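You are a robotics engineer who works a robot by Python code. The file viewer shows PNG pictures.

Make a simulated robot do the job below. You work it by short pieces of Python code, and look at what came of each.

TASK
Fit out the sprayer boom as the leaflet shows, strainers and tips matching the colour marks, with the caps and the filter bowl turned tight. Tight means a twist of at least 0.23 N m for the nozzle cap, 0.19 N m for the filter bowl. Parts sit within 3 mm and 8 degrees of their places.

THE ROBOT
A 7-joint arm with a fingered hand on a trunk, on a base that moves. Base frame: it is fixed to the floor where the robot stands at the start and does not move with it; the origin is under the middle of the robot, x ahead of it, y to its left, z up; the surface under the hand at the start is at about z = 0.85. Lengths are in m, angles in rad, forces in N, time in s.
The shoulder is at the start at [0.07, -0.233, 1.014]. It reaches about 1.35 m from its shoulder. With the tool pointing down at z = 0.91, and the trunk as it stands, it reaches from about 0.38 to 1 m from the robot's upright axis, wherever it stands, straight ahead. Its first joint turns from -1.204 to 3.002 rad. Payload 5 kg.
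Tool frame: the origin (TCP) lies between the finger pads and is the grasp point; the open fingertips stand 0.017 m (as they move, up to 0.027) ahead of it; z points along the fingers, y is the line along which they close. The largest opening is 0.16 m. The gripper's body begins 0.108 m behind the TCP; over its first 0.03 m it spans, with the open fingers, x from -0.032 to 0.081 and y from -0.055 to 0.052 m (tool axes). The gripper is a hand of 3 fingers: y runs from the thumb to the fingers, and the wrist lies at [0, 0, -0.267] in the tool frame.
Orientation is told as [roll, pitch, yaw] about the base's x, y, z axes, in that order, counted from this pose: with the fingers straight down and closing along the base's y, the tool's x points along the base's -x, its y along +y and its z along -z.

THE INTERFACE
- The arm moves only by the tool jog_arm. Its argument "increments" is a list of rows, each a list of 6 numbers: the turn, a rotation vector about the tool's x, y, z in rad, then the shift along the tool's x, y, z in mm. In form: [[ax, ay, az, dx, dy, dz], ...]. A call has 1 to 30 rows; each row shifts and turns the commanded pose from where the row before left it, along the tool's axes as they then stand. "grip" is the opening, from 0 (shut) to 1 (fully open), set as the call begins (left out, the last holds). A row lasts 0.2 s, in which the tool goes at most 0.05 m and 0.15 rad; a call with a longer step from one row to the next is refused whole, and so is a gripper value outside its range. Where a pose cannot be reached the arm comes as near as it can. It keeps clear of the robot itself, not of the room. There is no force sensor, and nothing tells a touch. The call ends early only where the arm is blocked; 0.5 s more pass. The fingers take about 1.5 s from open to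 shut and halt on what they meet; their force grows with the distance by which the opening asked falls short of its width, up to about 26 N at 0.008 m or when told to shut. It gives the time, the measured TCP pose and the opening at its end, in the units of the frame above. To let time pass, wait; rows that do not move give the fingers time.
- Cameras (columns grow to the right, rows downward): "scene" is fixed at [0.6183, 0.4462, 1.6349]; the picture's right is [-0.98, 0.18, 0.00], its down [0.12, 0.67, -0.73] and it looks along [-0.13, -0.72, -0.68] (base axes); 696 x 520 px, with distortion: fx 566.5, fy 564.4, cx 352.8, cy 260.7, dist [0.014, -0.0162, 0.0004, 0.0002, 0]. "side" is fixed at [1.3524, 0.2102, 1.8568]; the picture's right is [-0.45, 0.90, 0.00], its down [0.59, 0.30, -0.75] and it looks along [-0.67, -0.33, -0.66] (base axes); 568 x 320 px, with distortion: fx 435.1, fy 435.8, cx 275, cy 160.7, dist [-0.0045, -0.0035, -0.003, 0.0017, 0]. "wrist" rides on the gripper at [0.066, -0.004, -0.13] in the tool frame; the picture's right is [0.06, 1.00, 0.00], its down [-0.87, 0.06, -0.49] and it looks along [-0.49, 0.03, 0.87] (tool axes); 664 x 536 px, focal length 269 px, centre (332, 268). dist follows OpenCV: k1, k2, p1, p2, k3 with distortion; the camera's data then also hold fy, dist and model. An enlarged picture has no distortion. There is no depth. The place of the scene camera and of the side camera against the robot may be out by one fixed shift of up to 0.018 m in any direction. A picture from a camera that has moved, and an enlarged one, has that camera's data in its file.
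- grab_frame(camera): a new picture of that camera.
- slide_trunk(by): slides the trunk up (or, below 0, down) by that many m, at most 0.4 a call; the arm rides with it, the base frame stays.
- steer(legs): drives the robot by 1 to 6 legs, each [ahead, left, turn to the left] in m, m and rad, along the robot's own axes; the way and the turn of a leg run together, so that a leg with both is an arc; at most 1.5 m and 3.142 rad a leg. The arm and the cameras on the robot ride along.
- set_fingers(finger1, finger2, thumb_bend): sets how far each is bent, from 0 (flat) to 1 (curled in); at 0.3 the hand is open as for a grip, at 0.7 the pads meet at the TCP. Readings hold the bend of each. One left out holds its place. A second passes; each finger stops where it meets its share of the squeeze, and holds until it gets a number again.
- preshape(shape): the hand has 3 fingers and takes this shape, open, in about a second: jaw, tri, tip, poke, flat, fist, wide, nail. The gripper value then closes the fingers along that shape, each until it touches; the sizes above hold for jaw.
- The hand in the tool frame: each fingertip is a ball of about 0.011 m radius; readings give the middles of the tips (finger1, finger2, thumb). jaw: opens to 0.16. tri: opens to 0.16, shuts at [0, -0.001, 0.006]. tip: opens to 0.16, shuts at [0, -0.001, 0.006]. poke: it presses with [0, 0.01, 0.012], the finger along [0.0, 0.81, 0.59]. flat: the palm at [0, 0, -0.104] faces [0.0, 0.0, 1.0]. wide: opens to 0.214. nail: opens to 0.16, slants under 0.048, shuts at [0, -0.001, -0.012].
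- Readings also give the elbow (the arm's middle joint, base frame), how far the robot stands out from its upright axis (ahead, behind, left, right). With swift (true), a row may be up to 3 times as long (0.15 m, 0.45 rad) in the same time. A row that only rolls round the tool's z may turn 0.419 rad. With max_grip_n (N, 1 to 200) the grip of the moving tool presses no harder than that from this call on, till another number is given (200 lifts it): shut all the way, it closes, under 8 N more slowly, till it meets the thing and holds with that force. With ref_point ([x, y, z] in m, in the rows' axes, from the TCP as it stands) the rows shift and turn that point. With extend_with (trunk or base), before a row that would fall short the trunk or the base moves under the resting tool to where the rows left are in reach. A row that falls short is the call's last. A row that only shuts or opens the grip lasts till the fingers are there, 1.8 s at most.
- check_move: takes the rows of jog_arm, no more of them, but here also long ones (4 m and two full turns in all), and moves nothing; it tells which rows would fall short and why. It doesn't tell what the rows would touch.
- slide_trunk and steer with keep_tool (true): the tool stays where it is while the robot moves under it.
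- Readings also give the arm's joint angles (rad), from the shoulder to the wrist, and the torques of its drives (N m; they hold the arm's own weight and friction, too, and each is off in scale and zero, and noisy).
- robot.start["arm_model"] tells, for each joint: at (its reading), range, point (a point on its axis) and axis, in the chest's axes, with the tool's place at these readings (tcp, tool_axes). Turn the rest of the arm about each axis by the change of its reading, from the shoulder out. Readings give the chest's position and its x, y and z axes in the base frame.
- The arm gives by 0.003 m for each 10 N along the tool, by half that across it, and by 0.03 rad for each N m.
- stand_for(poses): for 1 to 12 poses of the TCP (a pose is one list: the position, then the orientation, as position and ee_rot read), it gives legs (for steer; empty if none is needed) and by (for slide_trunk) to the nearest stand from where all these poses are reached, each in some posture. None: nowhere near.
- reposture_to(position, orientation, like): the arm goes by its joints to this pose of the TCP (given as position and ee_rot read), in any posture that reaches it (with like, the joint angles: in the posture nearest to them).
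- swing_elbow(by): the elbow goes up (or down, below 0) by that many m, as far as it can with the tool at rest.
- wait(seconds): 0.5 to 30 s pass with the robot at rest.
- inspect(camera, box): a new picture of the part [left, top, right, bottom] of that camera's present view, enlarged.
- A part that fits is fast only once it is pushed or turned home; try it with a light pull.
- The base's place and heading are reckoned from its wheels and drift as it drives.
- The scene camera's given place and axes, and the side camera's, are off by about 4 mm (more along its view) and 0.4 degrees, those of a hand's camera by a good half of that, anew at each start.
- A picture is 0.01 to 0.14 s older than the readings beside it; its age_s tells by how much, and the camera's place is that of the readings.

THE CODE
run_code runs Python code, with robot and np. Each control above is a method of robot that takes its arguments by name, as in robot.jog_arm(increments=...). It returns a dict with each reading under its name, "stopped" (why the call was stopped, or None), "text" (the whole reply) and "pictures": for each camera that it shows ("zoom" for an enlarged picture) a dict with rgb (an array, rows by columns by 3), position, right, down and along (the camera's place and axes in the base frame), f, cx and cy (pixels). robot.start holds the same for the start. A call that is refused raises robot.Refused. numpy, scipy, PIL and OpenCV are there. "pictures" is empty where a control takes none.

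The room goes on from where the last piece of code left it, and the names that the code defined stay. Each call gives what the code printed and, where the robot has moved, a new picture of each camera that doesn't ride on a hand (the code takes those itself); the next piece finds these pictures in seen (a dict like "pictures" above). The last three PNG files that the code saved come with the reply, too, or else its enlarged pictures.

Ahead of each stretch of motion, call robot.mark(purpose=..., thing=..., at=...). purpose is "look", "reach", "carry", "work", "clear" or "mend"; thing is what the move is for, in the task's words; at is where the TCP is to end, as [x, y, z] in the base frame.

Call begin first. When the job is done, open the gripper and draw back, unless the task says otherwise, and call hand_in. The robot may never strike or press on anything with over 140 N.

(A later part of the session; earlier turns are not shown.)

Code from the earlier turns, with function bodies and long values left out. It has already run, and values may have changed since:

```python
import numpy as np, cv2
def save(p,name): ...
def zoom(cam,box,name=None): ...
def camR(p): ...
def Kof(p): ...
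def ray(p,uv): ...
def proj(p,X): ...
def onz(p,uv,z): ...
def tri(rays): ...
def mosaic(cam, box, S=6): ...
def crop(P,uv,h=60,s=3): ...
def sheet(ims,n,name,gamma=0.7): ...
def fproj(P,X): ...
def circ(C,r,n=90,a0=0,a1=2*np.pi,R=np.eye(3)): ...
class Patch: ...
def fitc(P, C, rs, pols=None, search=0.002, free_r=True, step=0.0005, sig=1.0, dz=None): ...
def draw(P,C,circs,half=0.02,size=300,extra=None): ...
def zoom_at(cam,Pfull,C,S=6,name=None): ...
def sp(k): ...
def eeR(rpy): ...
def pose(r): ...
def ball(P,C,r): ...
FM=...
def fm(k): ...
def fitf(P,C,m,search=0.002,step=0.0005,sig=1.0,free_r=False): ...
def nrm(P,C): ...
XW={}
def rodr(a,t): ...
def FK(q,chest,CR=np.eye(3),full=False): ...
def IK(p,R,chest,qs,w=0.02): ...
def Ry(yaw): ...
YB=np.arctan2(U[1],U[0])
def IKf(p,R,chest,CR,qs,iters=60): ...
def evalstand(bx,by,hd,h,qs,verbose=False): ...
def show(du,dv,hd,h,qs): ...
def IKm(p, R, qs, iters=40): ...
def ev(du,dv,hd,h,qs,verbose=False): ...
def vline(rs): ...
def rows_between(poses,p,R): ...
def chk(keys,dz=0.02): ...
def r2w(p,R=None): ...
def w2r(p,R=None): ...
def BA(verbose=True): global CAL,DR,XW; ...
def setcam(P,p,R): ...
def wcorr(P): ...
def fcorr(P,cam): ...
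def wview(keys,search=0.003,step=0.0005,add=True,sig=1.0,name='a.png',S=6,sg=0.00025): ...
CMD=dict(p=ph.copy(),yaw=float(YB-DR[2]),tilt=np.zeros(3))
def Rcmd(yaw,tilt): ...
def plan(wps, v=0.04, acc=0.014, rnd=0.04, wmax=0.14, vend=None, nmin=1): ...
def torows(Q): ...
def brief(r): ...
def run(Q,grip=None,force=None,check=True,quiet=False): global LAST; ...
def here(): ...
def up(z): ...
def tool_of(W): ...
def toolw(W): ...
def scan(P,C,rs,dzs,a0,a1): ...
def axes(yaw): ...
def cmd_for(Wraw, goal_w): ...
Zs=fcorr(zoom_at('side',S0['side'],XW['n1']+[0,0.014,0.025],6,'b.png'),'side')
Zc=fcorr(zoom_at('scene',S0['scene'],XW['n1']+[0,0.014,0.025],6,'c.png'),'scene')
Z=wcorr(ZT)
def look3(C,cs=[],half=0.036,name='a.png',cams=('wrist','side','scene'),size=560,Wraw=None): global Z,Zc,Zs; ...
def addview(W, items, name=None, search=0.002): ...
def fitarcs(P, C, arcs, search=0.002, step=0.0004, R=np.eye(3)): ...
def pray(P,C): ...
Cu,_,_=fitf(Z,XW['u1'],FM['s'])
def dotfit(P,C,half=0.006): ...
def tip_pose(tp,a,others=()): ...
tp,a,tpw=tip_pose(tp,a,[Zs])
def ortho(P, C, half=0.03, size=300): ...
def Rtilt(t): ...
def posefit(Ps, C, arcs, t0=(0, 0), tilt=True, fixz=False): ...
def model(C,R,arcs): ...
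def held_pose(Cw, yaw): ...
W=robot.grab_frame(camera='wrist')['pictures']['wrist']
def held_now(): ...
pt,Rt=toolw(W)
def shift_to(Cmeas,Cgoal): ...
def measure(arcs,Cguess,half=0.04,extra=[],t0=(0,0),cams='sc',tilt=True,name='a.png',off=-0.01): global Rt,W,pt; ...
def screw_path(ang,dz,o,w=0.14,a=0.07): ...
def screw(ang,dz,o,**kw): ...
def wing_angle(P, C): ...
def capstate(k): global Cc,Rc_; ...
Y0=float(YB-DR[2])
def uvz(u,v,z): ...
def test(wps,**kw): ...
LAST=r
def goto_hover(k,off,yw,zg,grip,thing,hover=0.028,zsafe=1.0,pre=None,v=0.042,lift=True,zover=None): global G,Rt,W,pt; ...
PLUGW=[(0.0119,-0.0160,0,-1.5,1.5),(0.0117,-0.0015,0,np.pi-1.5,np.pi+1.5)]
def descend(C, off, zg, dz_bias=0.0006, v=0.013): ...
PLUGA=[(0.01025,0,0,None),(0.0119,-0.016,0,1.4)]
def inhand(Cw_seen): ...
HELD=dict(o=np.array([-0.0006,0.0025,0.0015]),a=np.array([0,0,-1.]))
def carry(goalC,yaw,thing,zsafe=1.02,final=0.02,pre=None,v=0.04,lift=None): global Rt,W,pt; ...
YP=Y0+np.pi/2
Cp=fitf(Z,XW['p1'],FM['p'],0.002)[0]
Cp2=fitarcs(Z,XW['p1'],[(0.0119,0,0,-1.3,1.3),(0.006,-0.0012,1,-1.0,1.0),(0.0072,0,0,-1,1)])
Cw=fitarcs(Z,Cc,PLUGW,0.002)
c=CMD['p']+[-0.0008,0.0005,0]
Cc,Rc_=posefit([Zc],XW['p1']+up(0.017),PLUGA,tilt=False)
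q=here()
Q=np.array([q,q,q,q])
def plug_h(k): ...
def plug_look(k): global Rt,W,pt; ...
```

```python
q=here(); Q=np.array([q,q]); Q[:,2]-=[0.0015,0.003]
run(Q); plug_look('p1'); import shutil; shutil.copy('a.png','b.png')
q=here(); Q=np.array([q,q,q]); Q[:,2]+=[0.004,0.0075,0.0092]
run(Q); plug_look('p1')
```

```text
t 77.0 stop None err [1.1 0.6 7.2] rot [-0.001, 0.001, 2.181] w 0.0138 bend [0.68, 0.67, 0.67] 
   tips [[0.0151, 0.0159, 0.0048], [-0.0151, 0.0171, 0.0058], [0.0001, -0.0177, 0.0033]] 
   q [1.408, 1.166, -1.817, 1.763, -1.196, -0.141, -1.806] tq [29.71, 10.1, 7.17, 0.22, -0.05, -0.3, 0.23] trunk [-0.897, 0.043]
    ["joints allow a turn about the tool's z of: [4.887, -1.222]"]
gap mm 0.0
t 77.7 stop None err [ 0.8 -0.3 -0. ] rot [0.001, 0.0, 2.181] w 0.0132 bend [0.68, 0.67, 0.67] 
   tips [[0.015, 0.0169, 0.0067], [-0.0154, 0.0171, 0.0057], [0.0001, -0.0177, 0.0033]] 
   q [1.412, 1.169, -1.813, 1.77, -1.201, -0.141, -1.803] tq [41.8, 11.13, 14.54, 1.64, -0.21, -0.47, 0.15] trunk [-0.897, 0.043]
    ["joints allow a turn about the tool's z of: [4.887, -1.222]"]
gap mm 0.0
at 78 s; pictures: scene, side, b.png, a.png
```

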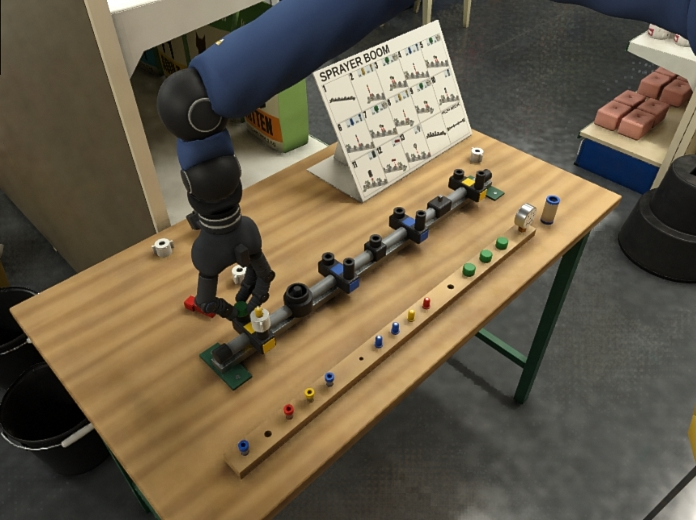

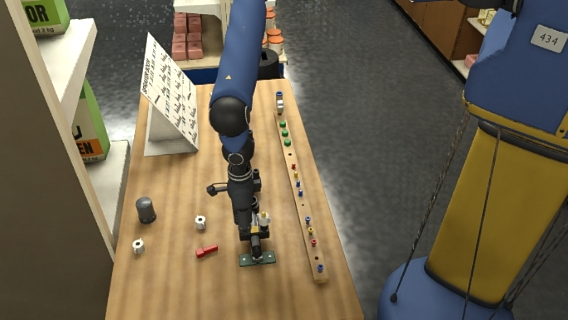

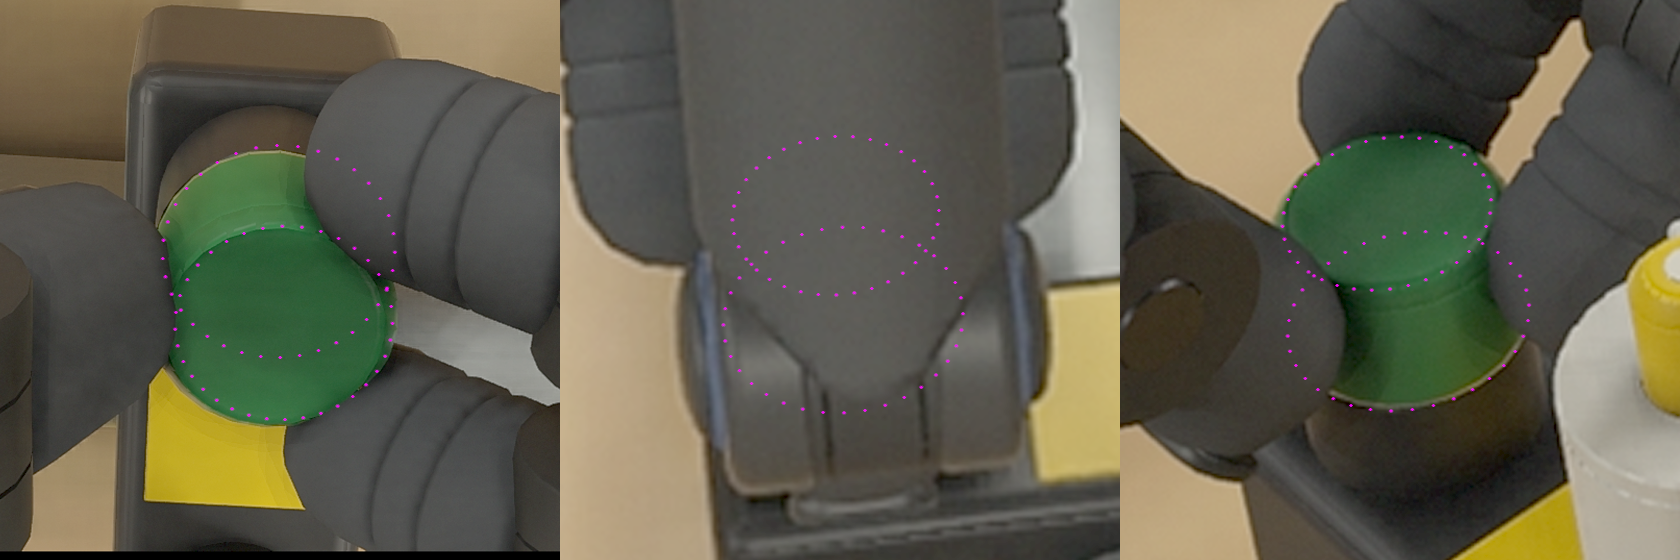

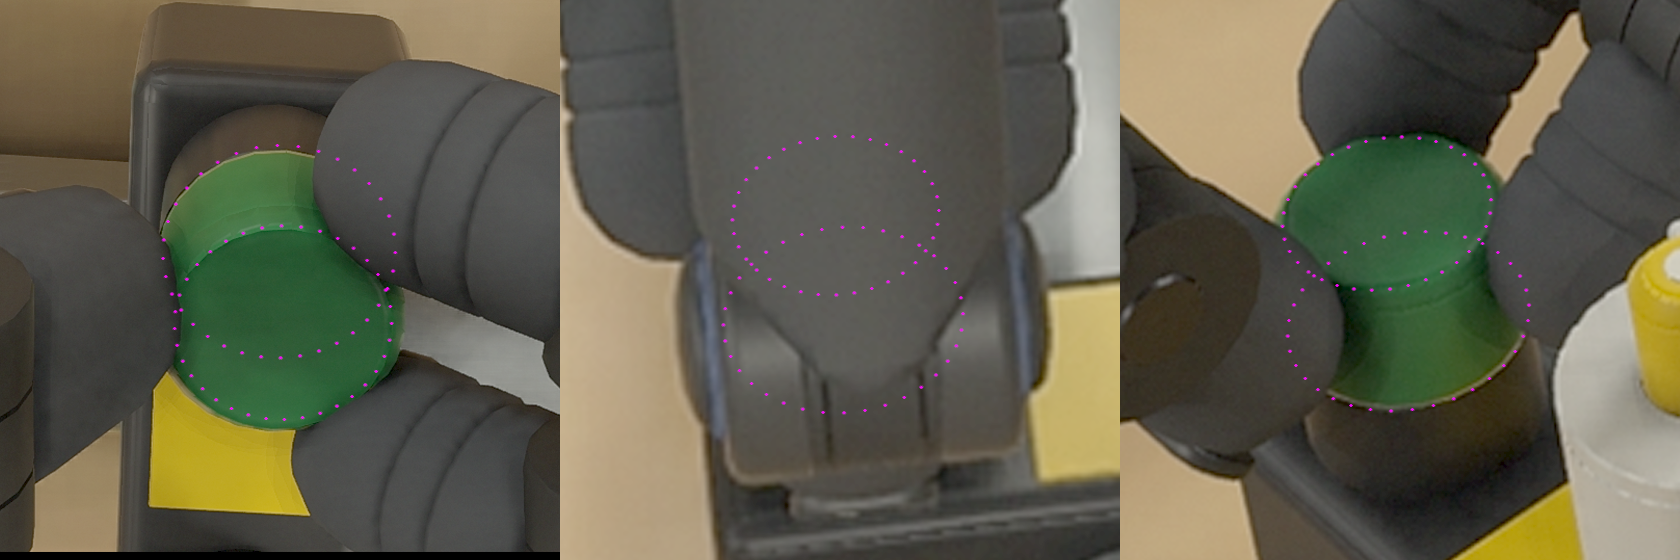

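```python
STROFF=np.array([-0.0007,0.0037,0]); TIPOFF=np.array([0.0069,0.0011,0])
robot.mark(purpose='clear',thing='green plug',at=list(map(float,CMD['p']+up(0.07))))
run(here(),grip=0.2)
C=goto_hover('s1',STROFF,YB,0.8945,None,'blue strainer',hover=0.025)
```

```text
t 78.9 stop None err [ 0.2  0.3 -0.3] rot [-0.001, 0.001, 2.181] w 0.0317 bend [0.62, 0.62, 0.62] 
   tips [[0.016, 0.0268, 0.0056], [-0.0153, 0.026, 0.0068], [0.0011, -0.0278, 0.0046]] 
   q [1.412, 1.171, -1.812, 1.77, -1.201, -0.141, -1.803] tq [40.59, 10.73, 12.93, 2.19, 0.14, 0.02, 0.19] trunk [-0.897, 0.043]
    ["joints allow a turn about the tool's z of: [4.887, -1.222]"]
rows 17
t 82.8 stop None err [-1.1  0.4  2.2] rot [0.006, -0.001, 0.604] w 0.0316 bend [0.62, 0.62, 0.62] 
   tips [[0.016, 0.0268, 0.0056], [-0.0153, 0.026, 0.0068], [0.0011, -0.0278, 0.0046]] 
   q [1.421, 0.915, -1.869, 2.0, -1.225, -0.253, 0.246] tq [46.43, 8.29, 12.31, 3.88, 0.08, -0.02, 0.21] trunk [-0.891, 0.049]
    ["joints allow a turn about the tool's z of: [2.793, -3.316]"]
seen-model [ 0.15 -0.03  0.  ] in tool [-0.44  3.08 26.96] tool-goal [ 0.12  0.47 25.51]
at 83 s; pictures: scene, side, a.png
```

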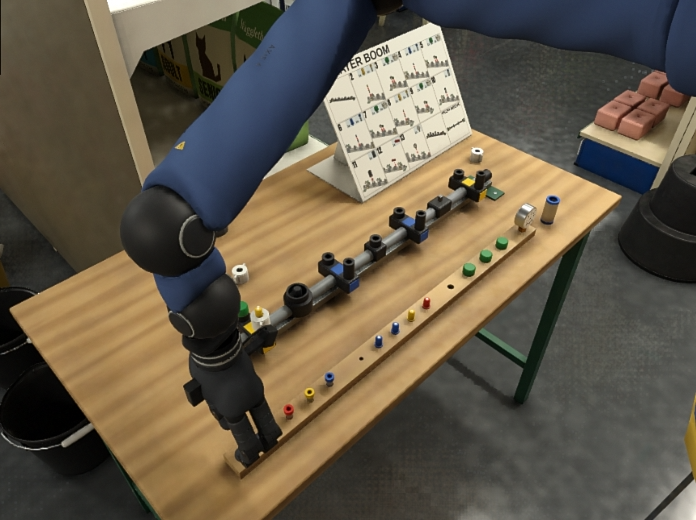

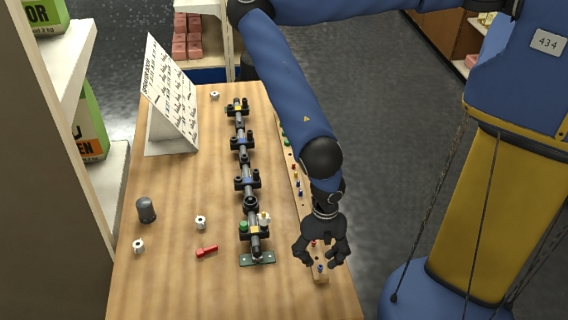

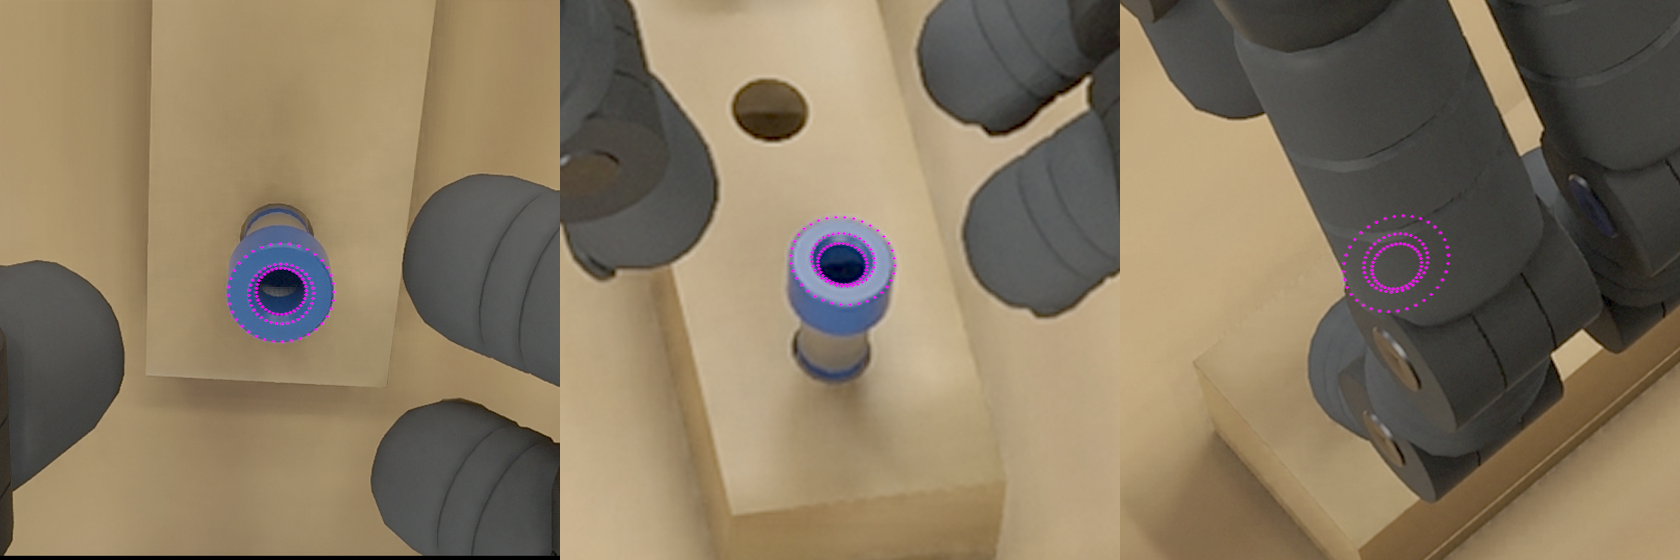

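```python
def descend(C,off,zg,grip=None,v=0.013):
    d=(C-pt)-Ry(CMD['yaw'])@off; c=CMD['p']+[d[0],d[1],0]
    zerr=0.5*((pt[2]-CMD['p'][2])+(LAST['position'][2]-CMD['p'][2]))
    c[2]=zg-0.4*zerr+0.0002; print('corr',np.round(d[:2]*1000,2),'zerr',round(zerr*1000,1))
    mid=c.copy(); mid[2]=CMD['p'][2]*0.55+c[2]*0.45
    run(plan([(mid,CMD['yaw']),(c,CMD['yaw'])],v=v,acc=0.008,rnd=0.005),grip=grip)
def snap():
    global W,pt,Rt
    W=robot.grab_frame(camera='wrist')['pictures']['wrist']; pt,Rt=toolw(W)
def grasp_strainer(k,C):
    global HELD
    descend(C,STROFF,0.8945,grip=0.12)
    run(here(),grip=0,force=4); snap()
    look3(XW[k]-up(0.005),[(XW[k],.0075)],0.03)
    C,_,_=fitf(Z,XW[k],FM['s'],0.003); C2,_,_=fitf(Zs,XW[k],FM['s'],0.003)
    print('wrist',np.round(Ry(YB).T@(C-XW[k])*1000,2),'side',np.round(Ry(YB).T@(C2-XW[k])*1000,2),'in tool',np.round(Rt.T@(C-pt)*1000,2))
    HELD=dict(o=Rt.T@(C-pt),a=np.array([0,0,-1.]))
grasp_strainer('s1',C)
```

```text
corr [ 0.03 -0.51] zerr 1.4
t 84.1 stop None err [ 0.5  0.3 -0.1] rot [0.006, -0.001, 0.604] w 0.0188 bend [0.65, 0.66, 0.65] 
   tips [[0.0154, 0.0207, 0.0068], [-0.0155, 0.0189, 0.0065], [0.0001, -0.0214, 0.0052]] 
   q [1.384, 0.906, -1.876, 1.969, -1.194, -0.278, 0.22] tq [48.18, 9.31, 12.58, 5.57, 0.2, 0.02, 0.25] trunk [-0.891, 0.049]
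    ["joints allow a turn about the tool's z of: [2.793, -3.316]"]
t 85.6 stop None err [ 0.5  0.3 -0.1] rot [0.006, -0.001, 0.604] w 0.0001 bend [0.71, 0.7, 0.7] 
   tips [[0.0149, 0.0084, 0.0057], [-0.0142, 0.0113, 0.0063], [-0.0001, -0.013, 0.0051]] 
   q [1.384, 0.906, -1.876, 1.969, -1.192, -0.278, 0.22] tq [47.35, 8.73, 12.53, 5.04, 0.12, 0.12, 0.16] trunk [-0.891, 0.049]
    ["joints allow a turn about the tool's z of: [2.793, -3.316]"]
wrist [-0.08 -0.11  0.  ] side [0.13 0.34 0.  ] in tool [-0.79  3.96  0.9 ]
at 86 s; pictures: scene, side, a.png
```

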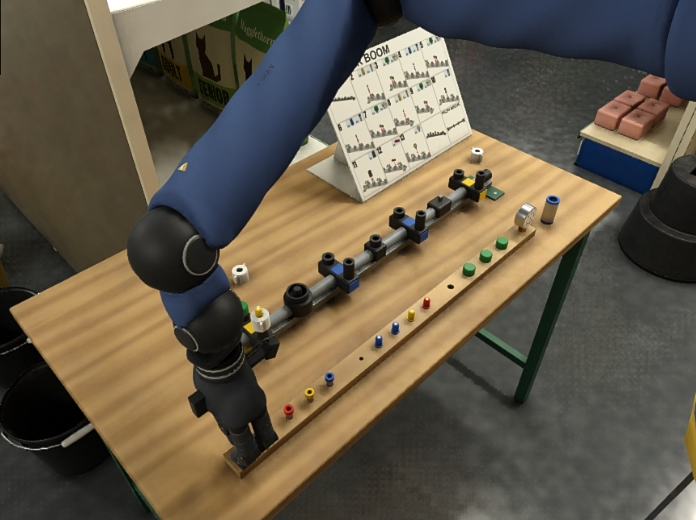

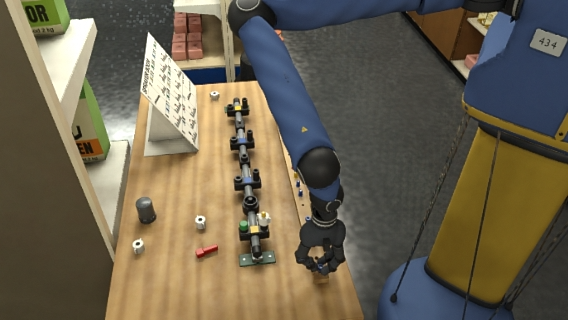

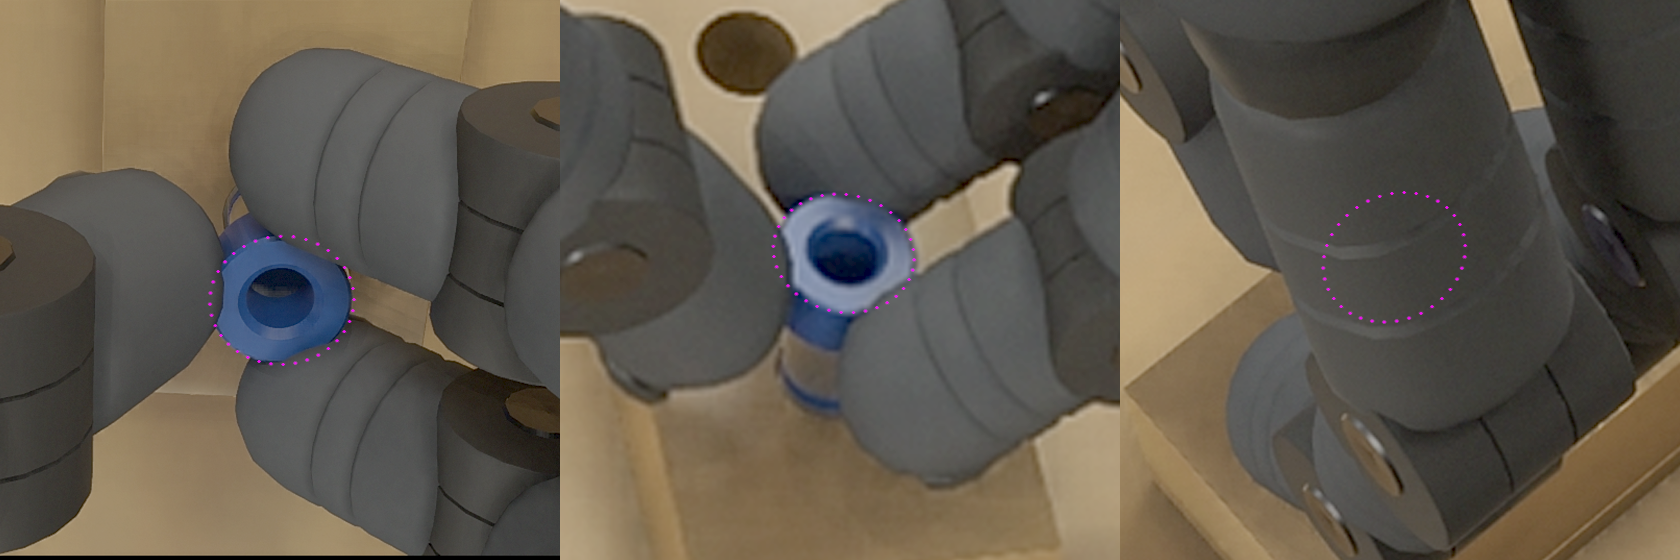

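```python
STRA=[(0.0074,-0.0002,0,None),(0.0045,0,0,None),(0.0035,-0.001,1,None),(0.005,-0.0338,0,1.3),(0.005,-0.0352,0,1.3),(0.005,-0.0218,0,1.3)]
def strainer_hover(k,thing):
    global Cc,Rc_
    carry(XW[k]+up(0.056),Y0,thing,zsafe=1.015,final=0.042)
    snap(); Cc,t0=held_now(); look3(XW[k]+up(0.03),[],0.04)
    C,_,_=fitf(Z,Cc,FM['s'],0.002); C2,_,_=fitf(Zs,C,FM['s'],0.002); Ct,e=tri([pray(Z,C),pray(Zs,C2)])
    print('pred',np.round((Cc-XW[k])*1000,1),'tri',np.round((Ct-XW[k])*1000,1),round(e[0]*1000,2))
    Cc,Rc_=posefit([Zs,Zc],Ct,STRA,fixz=True); b=Cc-Rc_[:,2]*0.036
    print('top',np.round((Cc-XW[k])*1000,1),'end',np.round((b-XW[k])*1000,1),'axis',Rc_[:,2])
    sheet([draw(P,XW[k]+up(0.03),model(Cc,Rc_,[STRA[0],STRA[4]])+[(XW[k],.0104)],0.034,600) for P in (Z,Zs,Zc)],3,'a.png',0.55)
strainer_hover('n2','blue strainer')
```

```text
rows 16
t 89.0 stop None err [-1.4 -0.2  0.2] rot [0.001, 0.002, 0.607] w 0.0001 bend [0.71, 0.7, 0.7] 
   tips [[0.0149, 0.0084, 0.0057], [-0.0142, 0.0113, 0.0063], [-0.0001, -0.013, 0.0051]] 
   q [1.513, 1.578, -1.836, 2.028, -1.283, -0.145, -0.379] tq [19.79, 6.85, 12.89, 2.42, 0.17, -0.05, 0.18] trunk [-0.891, 0.049]
    ["joints allow a turn about the tool's z of: [3.316, -2.618]"]
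pred [-0.8  0.8 55.9] tri [-0.3  0.7 55.1] 0.41
top [-0.1  0.2 55.1] end [-0.1 -0.4 19.1] axis [0.0011 0.019  0.9998]
at 89 s; pictures: scene, side, a.png
```

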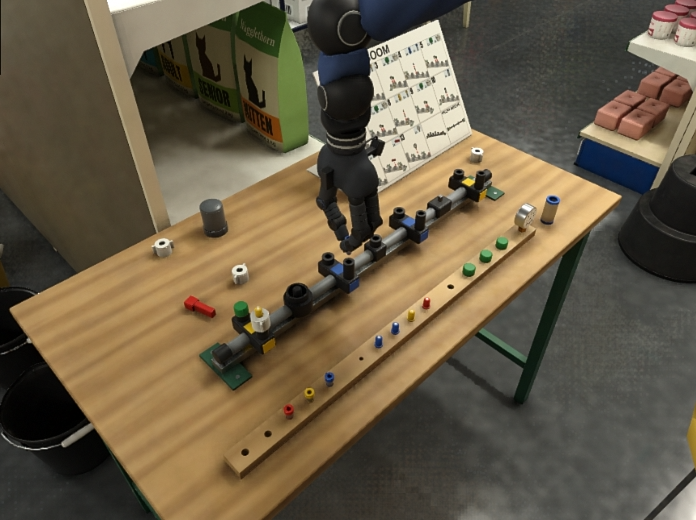

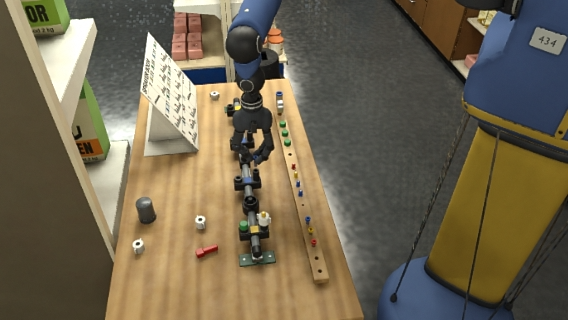

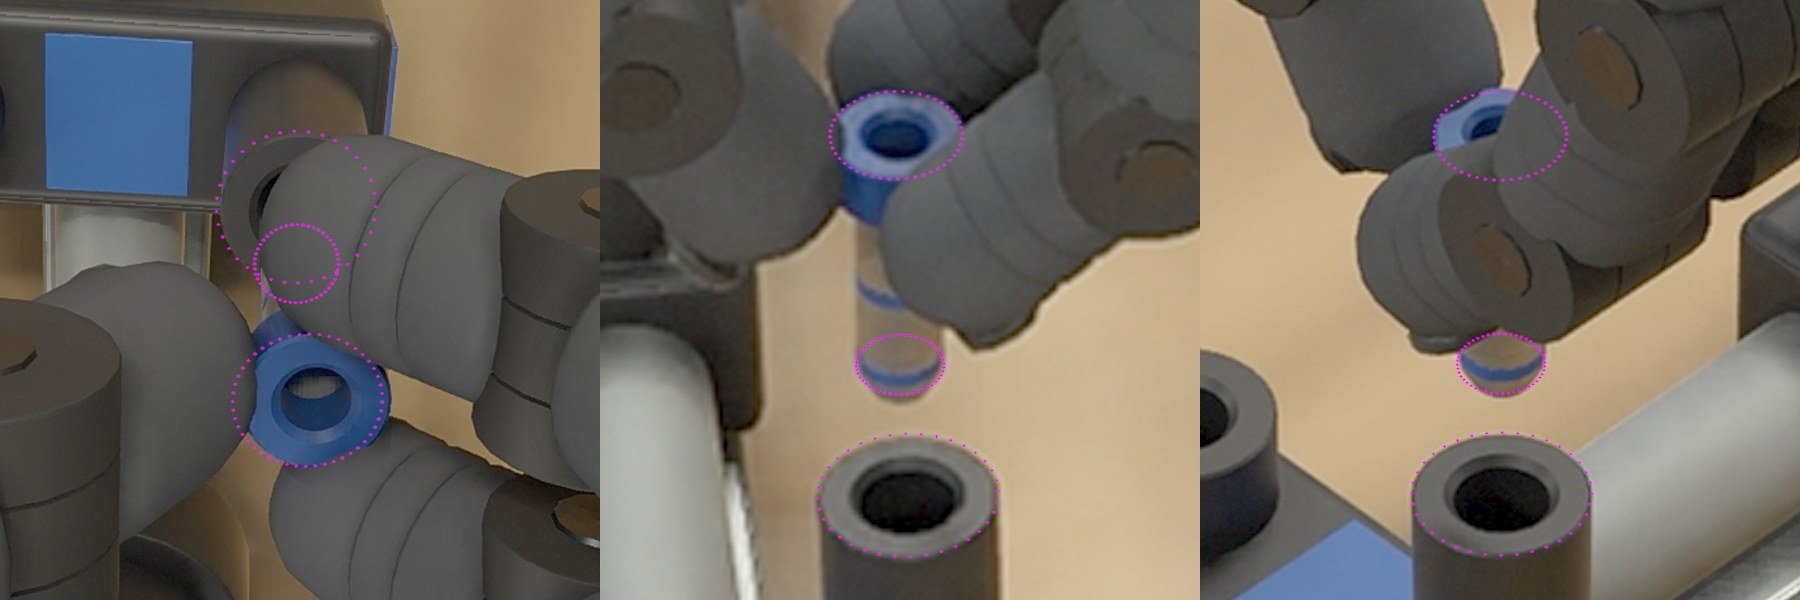

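```python
def strainer_insert(k):
    b=Cc-Rc_[:,2]*0.028; d=XW[k]-b; c=CMD['p']+[d[0],d[1],0]; dz=XW[k][2]+0.0140-Cc[2]
    run(plan([(c-up(0.009),Y0),(c+up(dz),Y0)],v=0.009,acc=0.005,rnd=0.004)); snap()
    look3(XW[k]+up(0.008),[(XW[k]+up(0.014),.0075),(XW[k],.0104)],0.03)
    C,_,_=fitf(Z,XW[k]+up(0.014),FM['s'],0.003); print('in tool',np.round(Rt.T@(C-pt)*1000,1),'held',np.round(HELD['o']*1000,1))
strainer_insert('n2')
```

```text
t 90.7 stop None err [ 0.2 -1.1  1.8] rot [0.001, 0.002, 0.607] w 0.0001 bend [0.71, 0.7, 0.7] 
   tips [[0.0149, 0.0084, 0.0057], [-0.0156, 0.0099, 0.005], [-0.0001, -0.013, 0.0051]] 
   q [1.452, 1.55, -1.864, 1.993, -1.194, -0.173, -0.398] tq [17.73, 8.96, 10.86, 2.22, 0.67, 0.0, 0.15] trunk [-0.891, 0.049]
    ["joints allow a turn about the tool's z of: [3.316, -2.443]"]
in tool [-1.4  3.7  2.2] held [-0.8  4.   0.9]
at 91 s; pictures: scene, side, a.png
```

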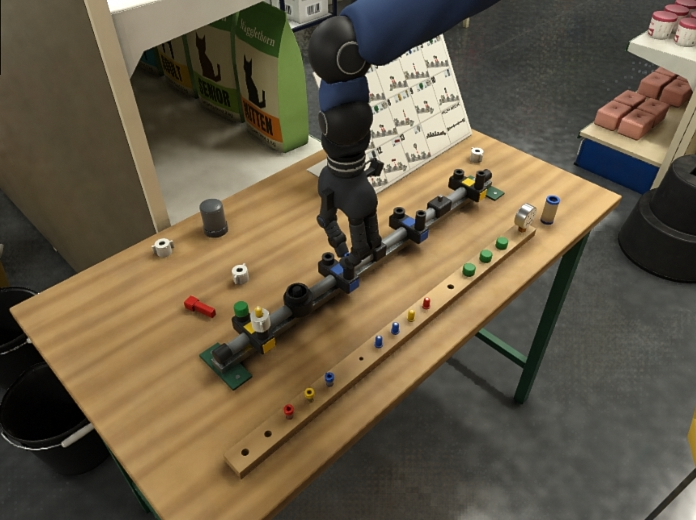

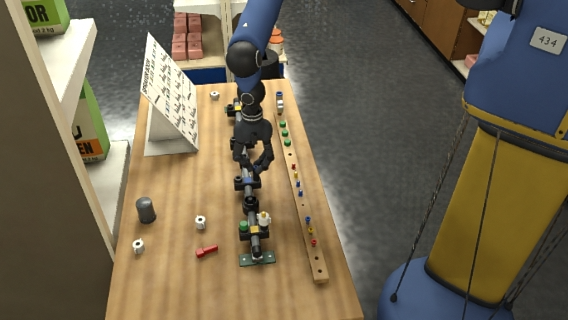

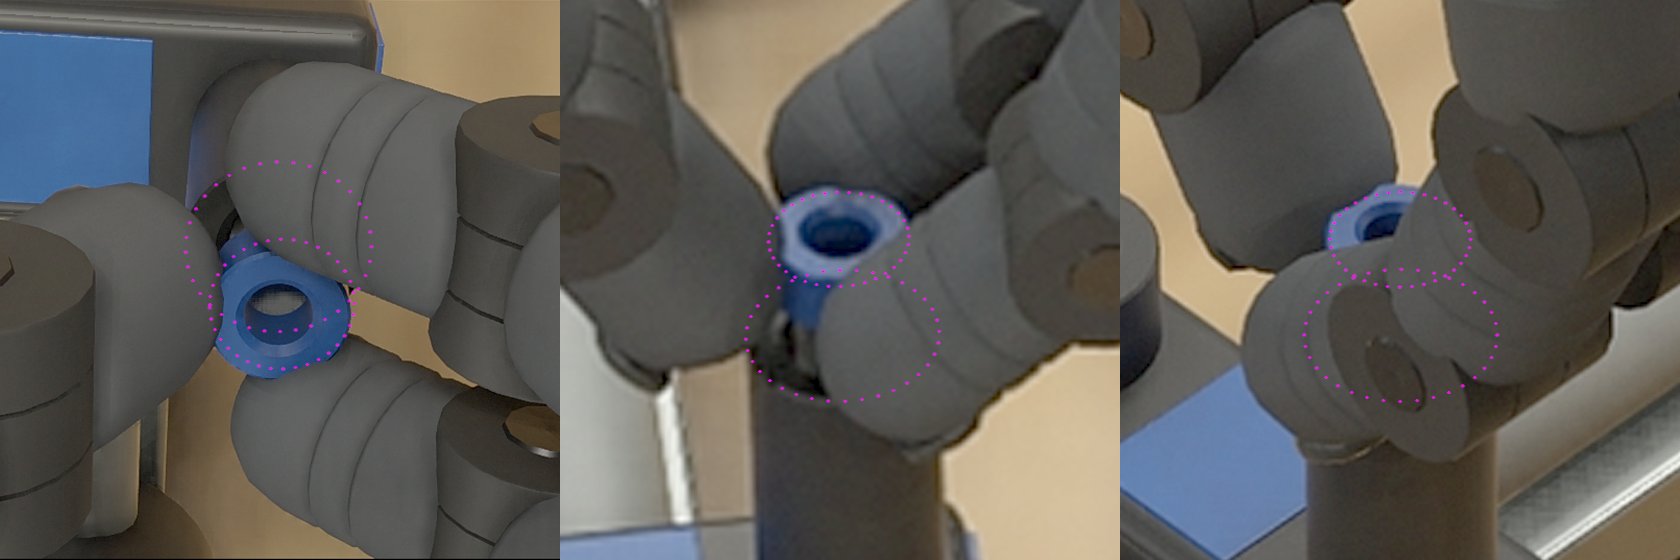

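```python
def strainer_release(k,thing):
    robot.mark(purpose='clear',thing=thing,at=list(map(float,CMD['p']+up(0.03))))
    run(here(),grip=0.14); snap(); u='u'+k[1]
    look3(XW[k]+up(0.006),[(XW[k]+up(0.008),.0075),(XW[k],.0104)],0.025,'b.png')
    C1,_,_=fitf(Zc,XW[k]+up(.008),FM['s'],0.002); C2,_,_=fitf(Zs,XW[k]+up(.008),FM['s'],0.002); Ct,e=tri([pray(Zc,C1),pray(Zs,C2)])
    print('seat: side',np.round((C2-XW[k])*1000,1),'tri',np.round((Ct-XW[k])*1000,1),round(e[0]*1000,2)); XW[u]=XW[k]+up(0.008)
    return np.linalg.norm(C2-XW[u])
e=strainer_release('n2','blue strainer')
if e<0.0016: C=goto_hover('t2',TIPOFF,YB,0.8895,None,'blue tip',hover=0.024,zsafe=0.975)
```

```text
t 91.9 stop None err [-0.3 -0.2  0.1] rot [-0.001, 0.002, 0.607] w 0.0229 bend [0.64, 0.64, 0.64] 
   tips [[0.0152, 0.0214, 0.0059], [-0.0154, 0.0219, 0.006], [0.0002, -0.0234, 0.0045]] 
   q [1.45, 1.552, -1.866, 1.993, -1.192, -0.175, -0.398] tq [20.61, 10.01, 12.46, 3.15, 0.09, 0.05, 0.12] trunk [-0.891, 0.049]
    ["joints allow a turn about the tool's z of: [3.316, -2.443]"]
seat: side [-0.2 -0.8  8. ] tri [-0.3 -0.9  7.9] 0.0
rows 10
t 94.2 stop None err [-1.5 -0.6 -0.2] rot [0.001, 0.004, 0.607] w 0.0228 bend [0.64, 0.65, 0.64] 
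   tips [[0.0152, 0.0214, 0.0059], [-0.0154, 0.0219, 0.006], [0.0002, -0.0234, 0.0045]] 
   q [1.306, 1.435, -1.899, 2.206, -1.101, -0.374, -0.119] tq [22.79, 17.68, 10.18, 6.89, 0.18, -0.12, 0.16] trunk [-0.891, 0.049]
    ["joints allow a turn about the tool's z of: [3.142, -2.793]"]
seen-model [-0.53 -1.35  0.  ] in tool [ 6.68  0.32 20.76] tool-goal [-1.07 -0.87 23.13]
at 94 s; pictures: scene, side, b.png, a.png
```

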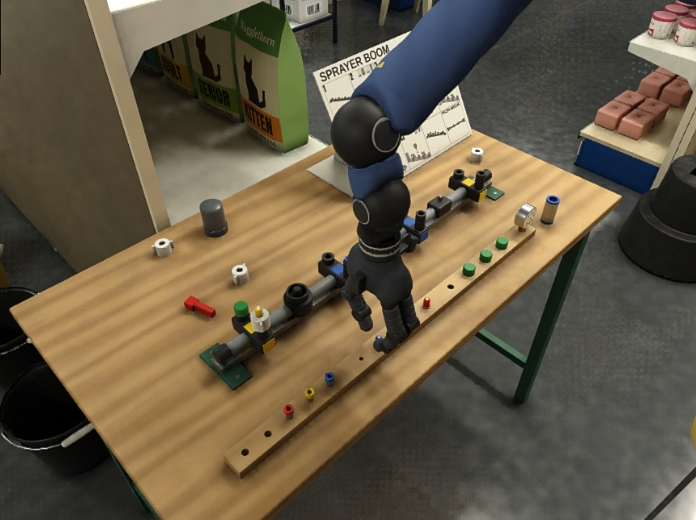

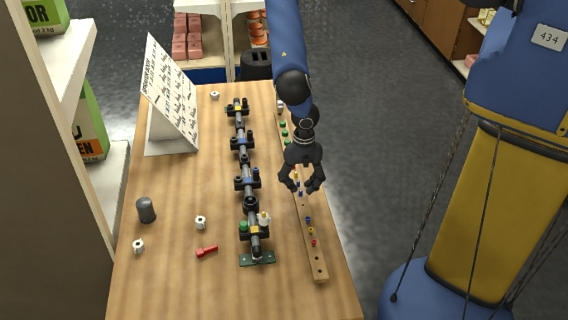

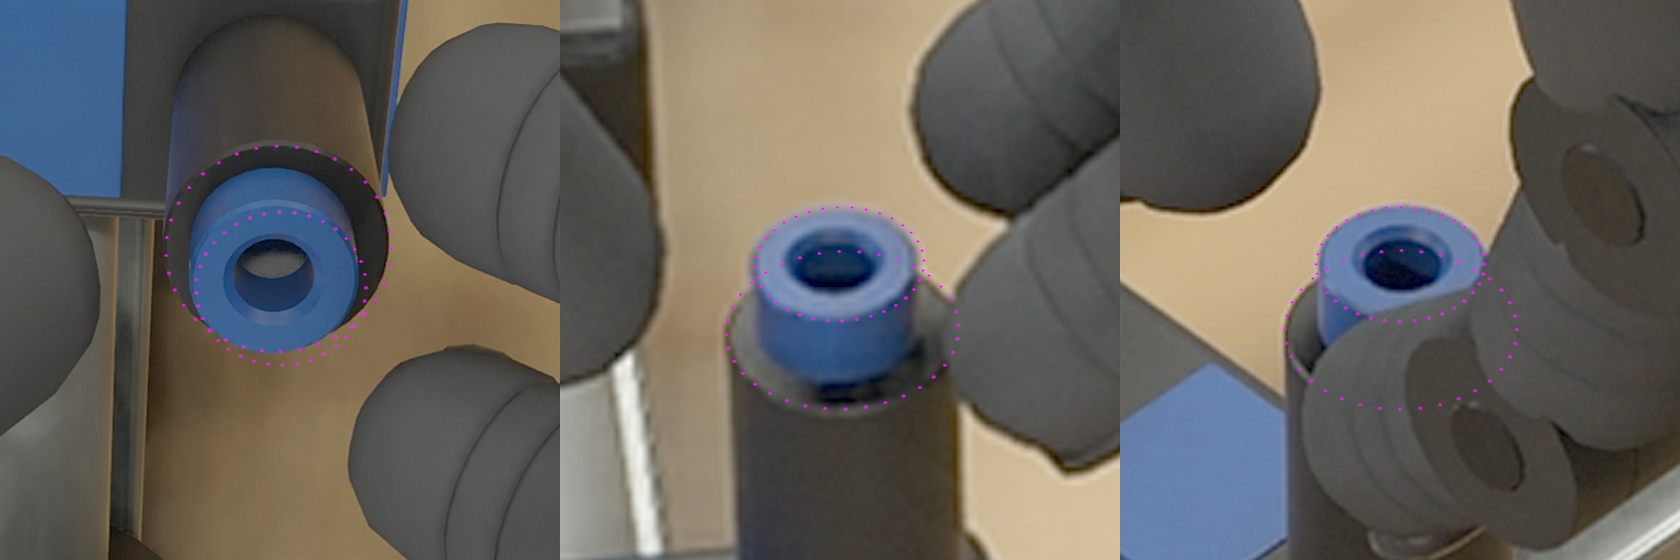

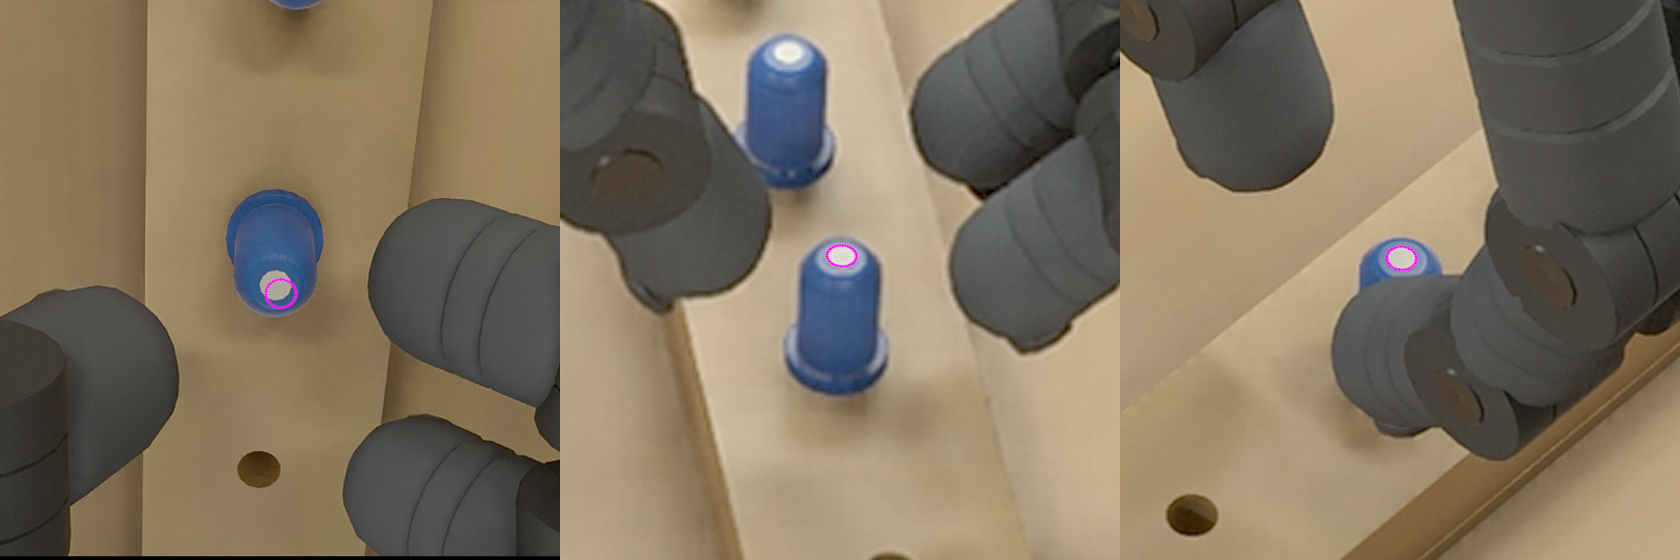

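```python
XW['u2']=XW['n2']+[-0.0003,-0.0008,0.008]
def grasp_tip(k,C):
    global HELD,tp,a
    descend(C,TIPOFF,0.8897); snap()
    Wc=wcorr(W); P=wcorr(zoom_at('wrist',Wc,XW[k],6)); C=onz(P,dotfit(P,XW[k]),XW[k][2]); o=Rt.T@(C-pt); print('before closing',np.round(o*1000,2))
    e=o-TIPOFF; e[2]=0; q=here()
    if np.abs(e[:2]).max()>0.0006:
        q[:3]+=Ry(CMD['yaw'])@e; run([q,q,q,q],grip=0,force=4)
    else: run(q,grip=0,force=4)
    snap(); look3(XW[k]-up(0.008),[(XW[k],.0021),(XW[k]-up(0.019),.0072)],0.03)
    tp,a,tpw=tip_pose(XW[k].copy(),np.array([0,0,1.]),[Zs])
    print('moved',np.round(Ry(YB).T@(tp-XW[k])*1000,2),'axis',Ry(YB).T@a,'in tool',np.round(Rt.T@(tpw-pt)*1000,2))
    HELD=dict(o=Rt.T@(tpw-pt),a=Rt.T@a)
grasp_tip('t2',C)
```

```text
corr [ 0.53 -0.47] zerr -0.5
t 95.1 stop None err [-1.5  0.3  0.1] rot [0.001, 0.004, 0.607] w 0.0228 bend [0.64, 0.65, 0.64] 
   tips [[0.0152, 0.0214, 0.0059], [-0.0154, 0.0219, 0.006], [0.0002, -0.0234, 0.0045]] 
   q [1.283, 1.421, -1.909, 2.187, -1.068, -0.386, -0.136] tq [21.68, 18.22, 9.73, 7.13, 0.03, -0.01, 0.17] trunk [-0.891, 0.049]
    ["joints allow a turn about the tool's z of: [3.142, -2.793]"]
before closing [ 7.21  0.85 -2.49]
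t 96.4 stop None err [-1.5  0.3  0.5] rot [-0.001, 0.002, 0.607] w 0.0046 bend [0.68, 0.71, 0.68] 
   tips [[0.0152, 0.0144, 0.0061], [-0.0143, 0.0077, 0.0055], [-0.0002, -0.0143, 0.004]] 
   q [1.283, 1.422, -1.909, 2.187, -1.066, -0.386, -0.136] tq [21.56, 18.45, 10.23, 7.34, 0.19, 0.04, 0.1] trunk [-0.891, 0.049]
    ["joints allow a turn about the tool's z of: [3.142, -2.793]"]
dot tri err [0.0001 0.0001] dz 0.00013641935763064605
moved [-0.16 -0.49 -0.14] axis [ 0.0107  0.0216 -0.9997] in tool [ 6.77  0.7  -2.26]
at 96 s; pictures: scene, side, a.png
```

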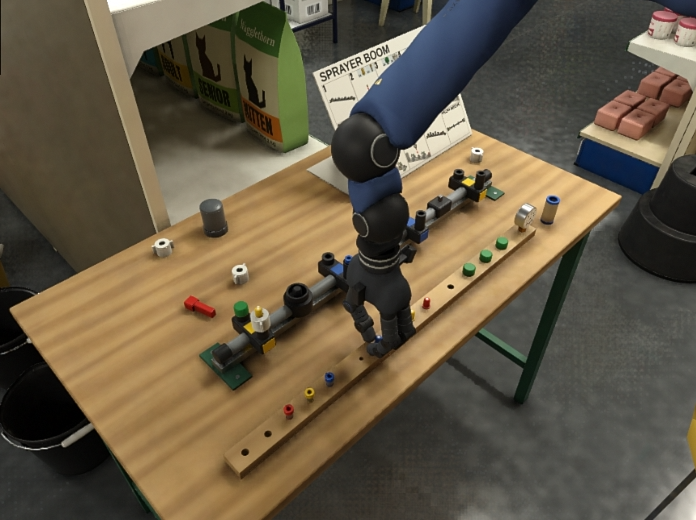

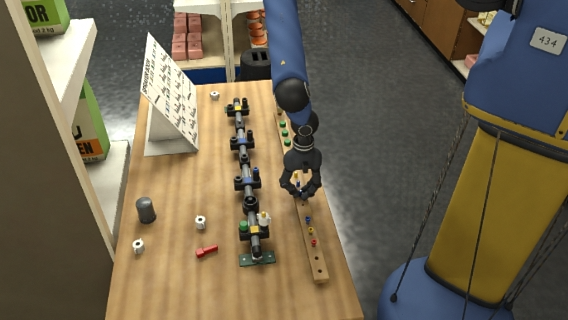

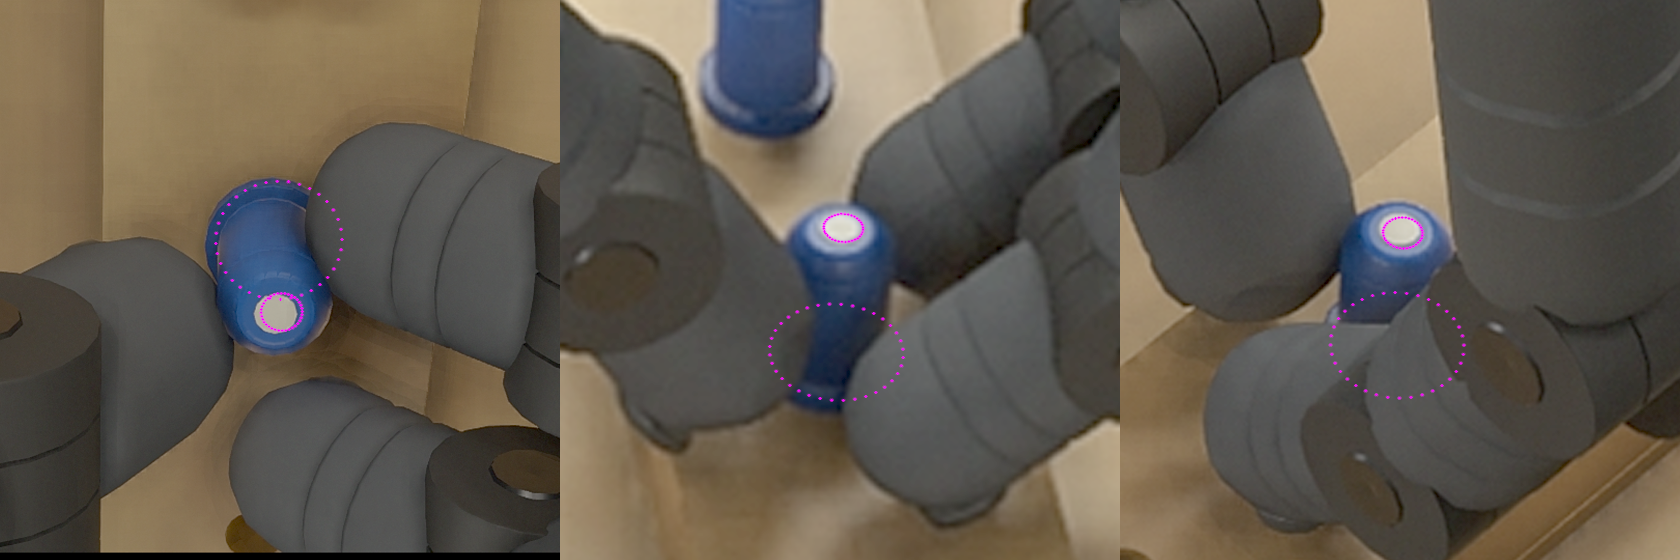

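```python
def tip_hover(u,thing):
    global tp,a,tpw,Cu,HELD
    aa=HELD['a'].copy()
    if np.hypot(aa[0],aa[1])<0.05: HELD['a']=np.array([0,0,-1.])
    carry(XW[u]+up(0.0213+0.018),Y0,thing,zsafe=1.005,final=0.018)
    snap(); tp=pt+Rt@HELD['o']; a=Rt@aa; look3(XW[u]+up(0.018),[],0.036)
    tp,a,tpw=tip_pose(tp,a,[Zs,Zc]); Cu,_,_=fitf(Z,XW[u],FM['s'])
    print('axis',a,'spigot(tri)',np.round((tp-a*0.026-XW[u])*1000,1),'spigot(wrist)',np.round((tpw-a*0.026-Cu)*1000,1))
    sheet([draw(P,XW[u]+up(0.02),[(t_,.0021),(t_-a*0.019,.0072),(t_-a*0.027,.003),(c_,.0075),(c_-up(.001),.0035)],0.028,600) for P,t_,c_ in ((Z,tpw,Cu),(Zs,tp,XW[u]),(Zc,tp,XW[u]))],3,'a.png',0.55)
tip_hover('u2','blue tip')
```

```text
rows 11
t 99.0 stop None err [-1.2 -0.3 -0.5] rot [0.001, 0.002, 0.607] w 0.0016 bend [0.68, 0.71, 0.7] 
   tips [[0.0145, 0.0138, 0.0072], [-0.0144, 0.0091, 0.0056], [-0.0003, -0.0125, 0.0052]] 
   q [1.361, 1.56, -1.709, 2.025, -1.26, -0.159, -0.368] tq [20.56, 16.59, 12.78, 3.59, 0.2, -0.05, 0.11] trunk [-0.891, 0.049]
    ["joints allow a turn about the tool's z of: [3.316, -2.618]"]
dot tri err [0. 0.] dz -0.0007826054024501206
axis [-0.0562  0.0313  0.9979] spigot(tri) [ 1.2  1.  11.9] spigot(wrist) [ 0.2  0.3 11.9]
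at 99 s; pictures: scene, side, a.png
```

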